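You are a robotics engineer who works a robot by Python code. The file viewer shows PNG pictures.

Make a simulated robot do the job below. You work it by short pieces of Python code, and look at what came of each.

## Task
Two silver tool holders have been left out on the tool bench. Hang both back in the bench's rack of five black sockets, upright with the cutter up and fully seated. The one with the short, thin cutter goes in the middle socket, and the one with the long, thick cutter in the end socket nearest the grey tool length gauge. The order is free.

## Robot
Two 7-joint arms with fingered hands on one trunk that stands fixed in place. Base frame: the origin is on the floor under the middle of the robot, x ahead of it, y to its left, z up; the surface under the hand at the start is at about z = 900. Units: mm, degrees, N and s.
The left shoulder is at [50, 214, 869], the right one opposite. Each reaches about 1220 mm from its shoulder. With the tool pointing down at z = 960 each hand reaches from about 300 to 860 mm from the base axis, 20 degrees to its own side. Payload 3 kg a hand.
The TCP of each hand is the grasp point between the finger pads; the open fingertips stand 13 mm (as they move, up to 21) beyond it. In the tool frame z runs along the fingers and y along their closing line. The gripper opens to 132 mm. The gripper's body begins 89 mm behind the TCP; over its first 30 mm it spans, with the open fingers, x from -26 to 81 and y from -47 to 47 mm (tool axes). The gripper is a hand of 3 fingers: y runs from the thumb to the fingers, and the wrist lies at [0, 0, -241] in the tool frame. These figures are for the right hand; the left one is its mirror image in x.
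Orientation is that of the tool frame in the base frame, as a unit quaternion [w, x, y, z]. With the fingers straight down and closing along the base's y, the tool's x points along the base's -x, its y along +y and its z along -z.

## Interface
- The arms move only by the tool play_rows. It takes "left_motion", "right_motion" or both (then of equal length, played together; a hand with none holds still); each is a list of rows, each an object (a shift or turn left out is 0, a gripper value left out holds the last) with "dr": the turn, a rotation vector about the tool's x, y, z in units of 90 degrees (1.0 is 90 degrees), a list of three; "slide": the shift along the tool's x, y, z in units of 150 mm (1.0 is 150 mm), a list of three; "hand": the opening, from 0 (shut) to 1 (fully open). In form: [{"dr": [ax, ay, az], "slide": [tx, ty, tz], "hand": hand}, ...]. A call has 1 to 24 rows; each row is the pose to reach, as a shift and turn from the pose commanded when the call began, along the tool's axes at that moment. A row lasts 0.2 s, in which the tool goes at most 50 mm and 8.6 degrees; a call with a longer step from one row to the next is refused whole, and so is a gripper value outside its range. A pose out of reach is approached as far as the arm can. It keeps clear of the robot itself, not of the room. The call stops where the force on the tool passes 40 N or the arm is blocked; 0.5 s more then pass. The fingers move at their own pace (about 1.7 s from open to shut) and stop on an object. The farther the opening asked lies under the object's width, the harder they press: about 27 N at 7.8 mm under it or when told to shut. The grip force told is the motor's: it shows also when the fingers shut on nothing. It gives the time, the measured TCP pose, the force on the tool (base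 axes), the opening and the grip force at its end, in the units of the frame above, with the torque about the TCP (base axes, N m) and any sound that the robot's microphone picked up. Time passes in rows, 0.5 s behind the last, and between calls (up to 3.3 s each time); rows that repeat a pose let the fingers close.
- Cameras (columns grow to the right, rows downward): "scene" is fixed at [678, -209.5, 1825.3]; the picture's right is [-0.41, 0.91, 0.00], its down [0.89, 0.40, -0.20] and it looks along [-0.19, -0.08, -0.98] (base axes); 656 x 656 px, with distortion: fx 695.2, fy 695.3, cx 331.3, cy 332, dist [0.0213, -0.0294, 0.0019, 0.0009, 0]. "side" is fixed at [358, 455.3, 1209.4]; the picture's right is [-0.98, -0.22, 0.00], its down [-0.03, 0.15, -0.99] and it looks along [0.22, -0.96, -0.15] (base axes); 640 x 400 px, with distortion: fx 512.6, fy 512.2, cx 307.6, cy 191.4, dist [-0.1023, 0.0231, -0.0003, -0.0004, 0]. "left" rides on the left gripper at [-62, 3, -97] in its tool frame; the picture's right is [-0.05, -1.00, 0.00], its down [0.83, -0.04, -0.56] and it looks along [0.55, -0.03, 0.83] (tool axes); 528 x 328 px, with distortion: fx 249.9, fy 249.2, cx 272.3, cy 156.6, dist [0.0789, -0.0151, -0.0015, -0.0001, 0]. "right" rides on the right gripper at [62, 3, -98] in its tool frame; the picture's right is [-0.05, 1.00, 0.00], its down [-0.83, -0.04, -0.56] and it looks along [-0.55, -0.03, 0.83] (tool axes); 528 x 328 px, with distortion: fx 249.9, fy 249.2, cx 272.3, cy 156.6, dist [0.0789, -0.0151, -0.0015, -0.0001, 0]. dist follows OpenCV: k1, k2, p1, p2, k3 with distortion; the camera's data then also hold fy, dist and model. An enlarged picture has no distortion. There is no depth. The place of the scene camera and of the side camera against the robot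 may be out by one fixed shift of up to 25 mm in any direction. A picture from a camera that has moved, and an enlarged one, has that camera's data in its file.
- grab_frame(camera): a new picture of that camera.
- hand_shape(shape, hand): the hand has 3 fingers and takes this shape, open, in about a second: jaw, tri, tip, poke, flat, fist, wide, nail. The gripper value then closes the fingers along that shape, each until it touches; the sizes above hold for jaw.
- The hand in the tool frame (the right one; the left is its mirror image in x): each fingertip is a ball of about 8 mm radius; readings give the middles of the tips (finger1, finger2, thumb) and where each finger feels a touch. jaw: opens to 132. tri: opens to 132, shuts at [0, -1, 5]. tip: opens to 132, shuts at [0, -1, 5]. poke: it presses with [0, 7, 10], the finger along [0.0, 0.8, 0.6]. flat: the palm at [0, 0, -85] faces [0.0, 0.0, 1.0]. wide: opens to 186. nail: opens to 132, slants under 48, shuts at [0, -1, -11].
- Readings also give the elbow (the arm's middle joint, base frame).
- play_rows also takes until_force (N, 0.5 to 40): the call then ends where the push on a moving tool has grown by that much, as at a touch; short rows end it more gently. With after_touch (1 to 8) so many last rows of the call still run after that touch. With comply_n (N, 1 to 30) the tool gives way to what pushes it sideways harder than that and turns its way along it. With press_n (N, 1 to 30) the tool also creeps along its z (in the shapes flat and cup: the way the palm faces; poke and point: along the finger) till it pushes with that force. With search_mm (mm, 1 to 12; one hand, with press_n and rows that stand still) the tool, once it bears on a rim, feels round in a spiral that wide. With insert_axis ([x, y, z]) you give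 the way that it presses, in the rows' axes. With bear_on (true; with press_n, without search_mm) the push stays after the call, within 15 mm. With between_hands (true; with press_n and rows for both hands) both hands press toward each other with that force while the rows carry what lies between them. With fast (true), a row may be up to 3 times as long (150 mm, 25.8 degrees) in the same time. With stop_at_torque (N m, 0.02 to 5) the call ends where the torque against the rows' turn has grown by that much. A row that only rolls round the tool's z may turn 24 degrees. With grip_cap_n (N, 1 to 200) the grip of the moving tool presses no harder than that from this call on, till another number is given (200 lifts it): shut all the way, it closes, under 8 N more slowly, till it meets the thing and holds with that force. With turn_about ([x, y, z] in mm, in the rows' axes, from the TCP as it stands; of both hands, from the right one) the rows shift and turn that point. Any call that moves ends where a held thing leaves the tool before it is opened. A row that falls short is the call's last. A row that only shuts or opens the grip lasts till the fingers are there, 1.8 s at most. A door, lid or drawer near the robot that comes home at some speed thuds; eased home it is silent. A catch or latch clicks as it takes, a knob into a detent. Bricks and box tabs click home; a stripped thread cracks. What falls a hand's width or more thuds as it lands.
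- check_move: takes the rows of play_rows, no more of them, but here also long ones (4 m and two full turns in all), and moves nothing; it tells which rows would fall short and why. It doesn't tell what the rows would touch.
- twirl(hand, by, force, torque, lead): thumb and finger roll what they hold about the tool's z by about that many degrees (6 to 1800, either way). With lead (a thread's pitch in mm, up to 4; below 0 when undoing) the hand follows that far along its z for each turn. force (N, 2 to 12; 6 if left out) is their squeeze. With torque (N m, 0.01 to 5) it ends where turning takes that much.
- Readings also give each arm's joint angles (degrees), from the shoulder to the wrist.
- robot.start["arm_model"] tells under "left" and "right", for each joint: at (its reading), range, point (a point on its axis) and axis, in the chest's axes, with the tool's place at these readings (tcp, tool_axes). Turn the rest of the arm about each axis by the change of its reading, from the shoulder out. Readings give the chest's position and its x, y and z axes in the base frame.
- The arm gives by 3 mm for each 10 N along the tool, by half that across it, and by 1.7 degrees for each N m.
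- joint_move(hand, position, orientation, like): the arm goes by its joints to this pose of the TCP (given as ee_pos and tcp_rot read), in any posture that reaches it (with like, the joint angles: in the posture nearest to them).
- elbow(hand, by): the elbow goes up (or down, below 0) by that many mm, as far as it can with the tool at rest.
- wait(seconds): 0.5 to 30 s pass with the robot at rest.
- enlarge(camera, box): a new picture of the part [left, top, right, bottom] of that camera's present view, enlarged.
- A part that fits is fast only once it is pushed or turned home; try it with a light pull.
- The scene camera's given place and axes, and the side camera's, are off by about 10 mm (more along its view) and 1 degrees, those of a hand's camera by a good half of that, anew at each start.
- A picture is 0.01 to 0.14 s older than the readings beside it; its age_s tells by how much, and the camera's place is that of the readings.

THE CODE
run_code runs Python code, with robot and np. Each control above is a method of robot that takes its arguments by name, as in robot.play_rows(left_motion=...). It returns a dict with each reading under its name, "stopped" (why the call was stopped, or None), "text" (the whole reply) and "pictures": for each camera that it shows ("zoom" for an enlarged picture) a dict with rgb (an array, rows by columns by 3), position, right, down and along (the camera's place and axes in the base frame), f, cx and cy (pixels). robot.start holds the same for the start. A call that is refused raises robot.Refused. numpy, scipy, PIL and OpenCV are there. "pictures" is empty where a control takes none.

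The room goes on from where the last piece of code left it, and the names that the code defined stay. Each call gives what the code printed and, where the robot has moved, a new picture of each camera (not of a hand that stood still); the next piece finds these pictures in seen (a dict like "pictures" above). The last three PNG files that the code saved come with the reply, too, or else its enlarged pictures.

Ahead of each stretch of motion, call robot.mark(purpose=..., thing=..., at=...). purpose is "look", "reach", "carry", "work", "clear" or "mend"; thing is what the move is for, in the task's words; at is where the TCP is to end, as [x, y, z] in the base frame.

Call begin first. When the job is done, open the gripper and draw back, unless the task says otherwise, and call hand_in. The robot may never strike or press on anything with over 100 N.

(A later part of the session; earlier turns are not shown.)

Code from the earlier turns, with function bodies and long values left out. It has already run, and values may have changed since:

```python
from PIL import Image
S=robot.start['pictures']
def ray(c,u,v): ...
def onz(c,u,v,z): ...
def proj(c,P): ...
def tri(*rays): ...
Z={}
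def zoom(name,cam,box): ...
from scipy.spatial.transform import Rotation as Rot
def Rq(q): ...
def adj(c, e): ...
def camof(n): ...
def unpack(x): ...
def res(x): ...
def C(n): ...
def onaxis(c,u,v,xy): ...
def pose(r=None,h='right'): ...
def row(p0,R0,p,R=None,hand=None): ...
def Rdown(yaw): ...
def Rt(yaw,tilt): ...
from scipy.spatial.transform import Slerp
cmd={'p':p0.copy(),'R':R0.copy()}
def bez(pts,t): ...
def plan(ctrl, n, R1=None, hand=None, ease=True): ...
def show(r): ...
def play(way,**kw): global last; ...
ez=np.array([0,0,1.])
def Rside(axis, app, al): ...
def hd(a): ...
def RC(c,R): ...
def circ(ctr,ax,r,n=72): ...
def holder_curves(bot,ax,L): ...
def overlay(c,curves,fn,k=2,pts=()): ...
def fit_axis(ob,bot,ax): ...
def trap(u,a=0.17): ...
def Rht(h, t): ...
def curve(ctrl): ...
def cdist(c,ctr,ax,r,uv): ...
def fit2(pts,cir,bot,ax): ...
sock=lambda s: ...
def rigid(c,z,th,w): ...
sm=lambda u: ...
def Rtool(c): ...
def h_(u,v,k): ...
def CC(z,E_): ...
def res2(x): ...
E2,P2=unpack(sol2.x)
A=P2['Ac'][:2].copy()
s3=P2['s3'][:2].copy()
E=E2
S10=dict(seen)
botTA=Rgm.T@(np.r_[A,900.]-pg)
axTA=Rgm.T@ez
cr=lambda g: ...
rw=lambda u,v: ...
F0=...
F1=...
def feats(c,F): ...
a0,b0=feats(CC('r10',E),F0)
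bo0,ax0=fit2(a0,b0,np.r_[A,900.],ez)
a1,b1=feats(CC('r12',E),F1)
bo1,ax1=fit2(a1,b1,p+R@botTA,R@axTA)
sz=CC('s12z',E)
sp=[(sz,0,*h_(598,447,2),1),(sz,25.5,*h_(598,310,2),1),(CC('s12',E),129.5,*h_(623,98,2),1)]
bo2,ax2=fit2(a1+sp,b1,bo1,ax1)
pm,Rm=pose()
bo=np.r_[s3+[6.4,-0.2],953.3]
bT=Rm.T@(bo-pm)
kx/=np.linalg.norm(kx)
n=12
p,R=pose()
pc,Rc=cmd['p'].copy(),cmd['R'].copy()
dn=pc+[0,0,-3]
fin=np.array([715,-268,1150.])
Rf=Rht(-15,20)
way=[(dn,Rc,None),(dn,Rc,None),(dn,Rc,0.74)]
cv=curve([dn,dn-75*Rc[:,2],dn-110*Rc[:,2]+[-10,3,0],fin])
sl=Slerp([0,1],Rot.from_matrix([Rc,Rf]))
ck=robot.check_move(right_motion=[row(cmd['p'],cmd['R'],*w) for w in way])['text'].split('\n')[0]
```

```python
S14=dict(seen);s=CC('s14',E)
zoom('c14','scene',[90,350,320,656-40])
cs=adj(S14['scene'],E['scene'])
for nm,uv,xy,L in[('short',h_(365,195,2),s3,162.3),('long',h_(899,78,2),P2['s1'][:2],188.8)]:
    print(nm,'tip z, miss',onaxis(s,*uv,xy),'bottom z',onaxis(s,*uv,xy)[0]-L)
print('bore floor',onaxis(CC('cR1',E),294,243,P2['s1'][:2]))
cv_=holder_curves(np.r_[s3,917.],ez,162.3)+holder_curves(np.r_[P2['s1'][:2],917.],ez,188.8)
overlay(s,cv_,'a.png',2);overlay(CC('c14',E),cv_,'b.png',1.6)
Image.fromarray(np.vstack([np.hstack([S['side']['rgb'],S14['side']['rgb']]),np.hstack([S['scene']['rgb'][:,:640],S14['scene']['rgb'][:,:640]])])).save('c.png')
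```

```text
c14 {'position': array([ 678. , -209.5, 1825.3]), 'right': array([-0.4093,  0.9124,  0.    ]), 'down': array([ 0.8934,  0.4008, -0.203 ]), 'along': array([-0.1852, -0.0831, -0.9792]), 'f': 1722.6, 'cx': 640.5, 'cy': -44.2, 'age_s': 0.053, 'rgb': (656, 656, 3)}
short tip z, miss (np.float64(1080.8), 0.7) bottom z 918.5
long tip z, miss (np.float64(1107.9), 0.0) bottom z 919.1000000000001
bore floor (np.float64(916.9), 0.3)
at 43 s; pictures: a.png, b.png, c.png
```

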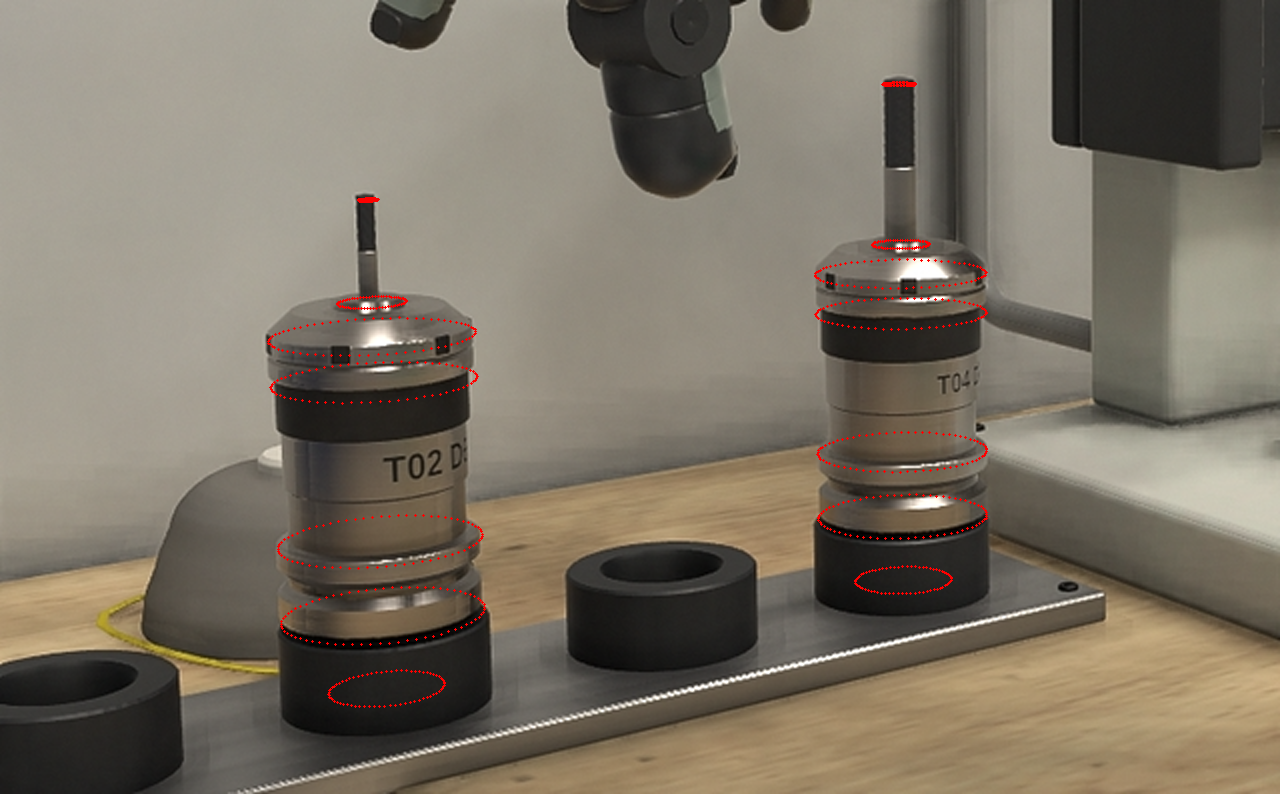

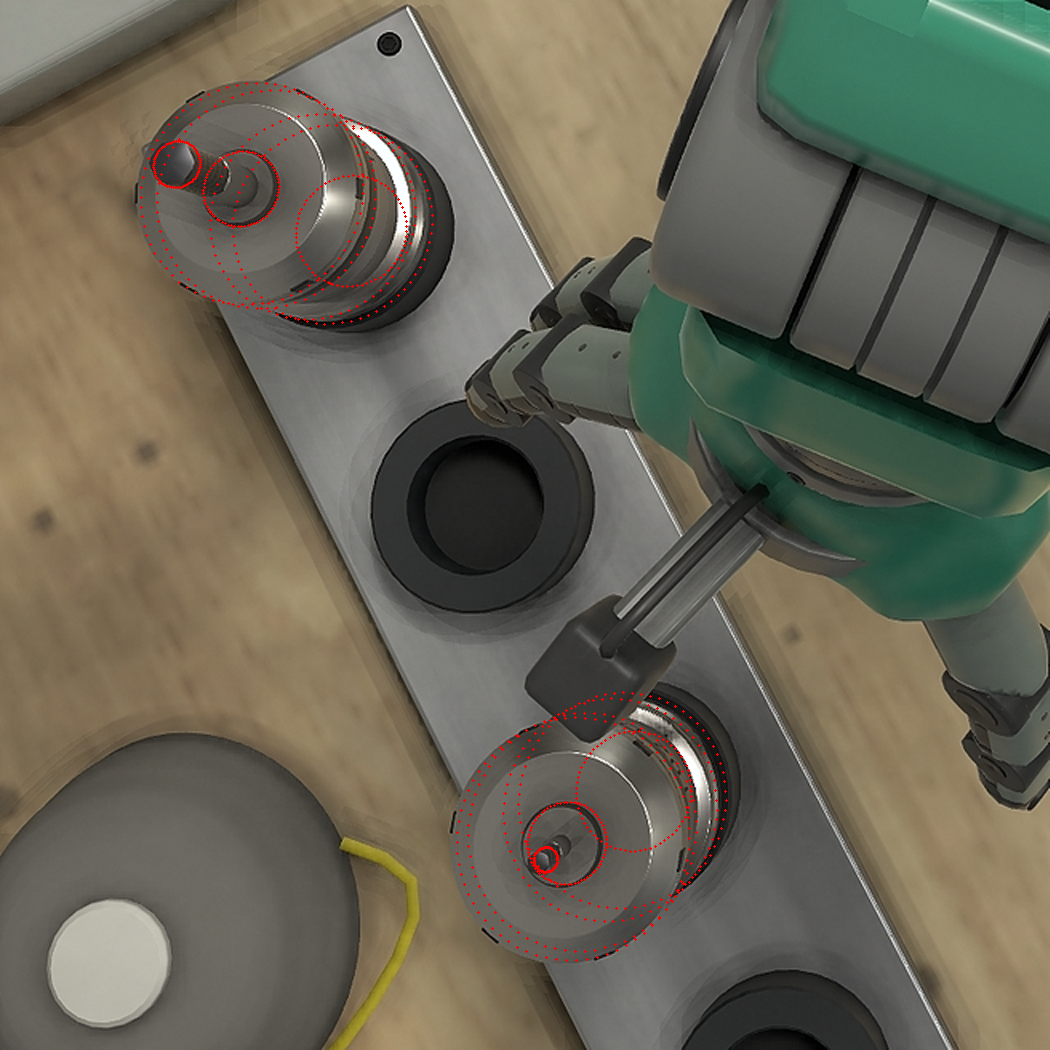

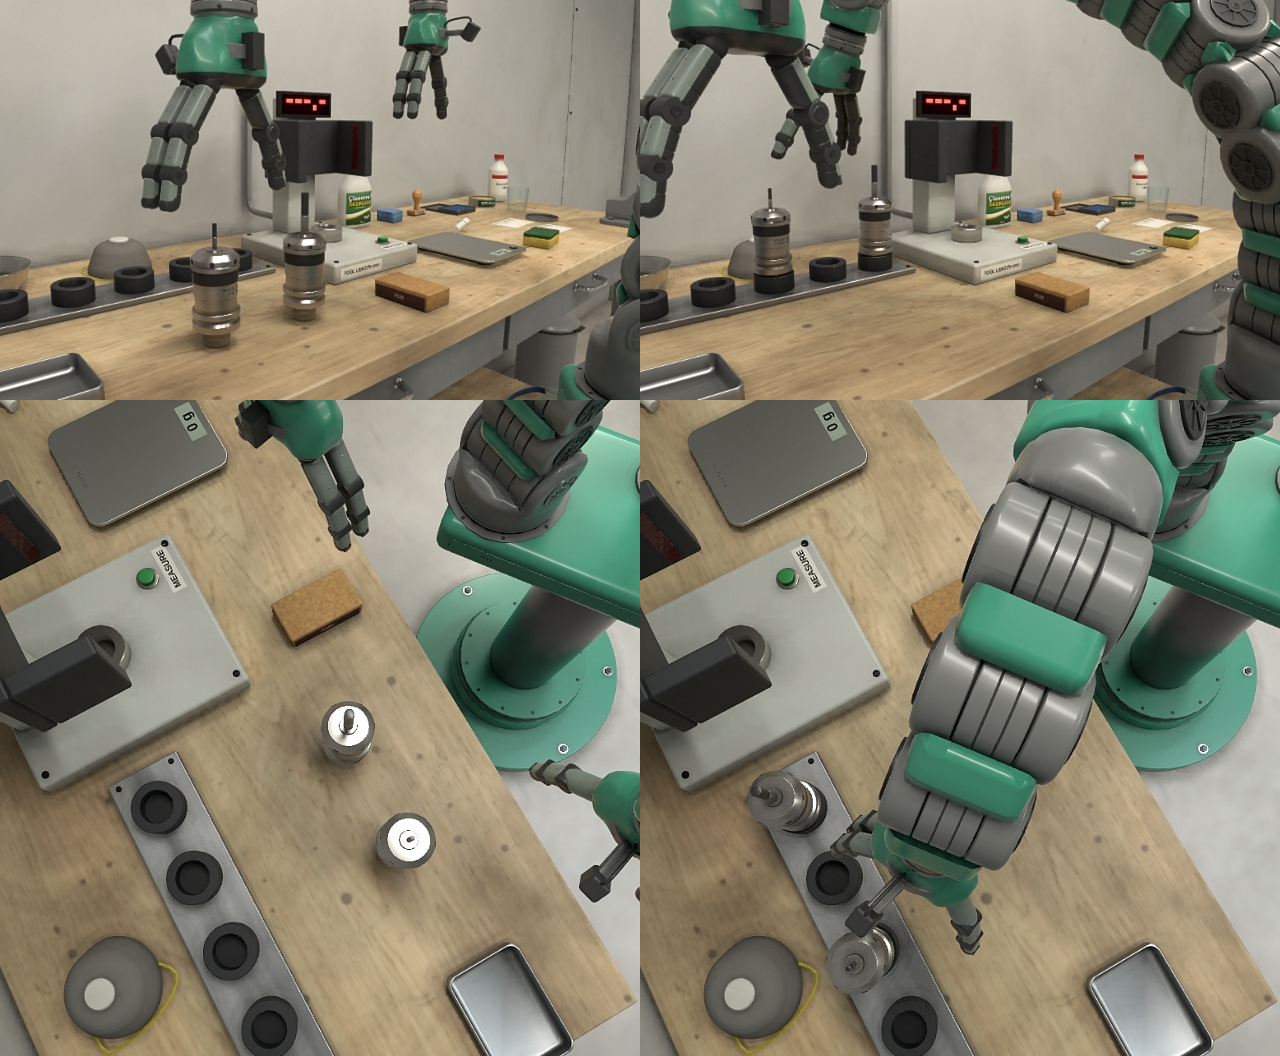

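Request:
hand_in()

```text
Handed in.
```

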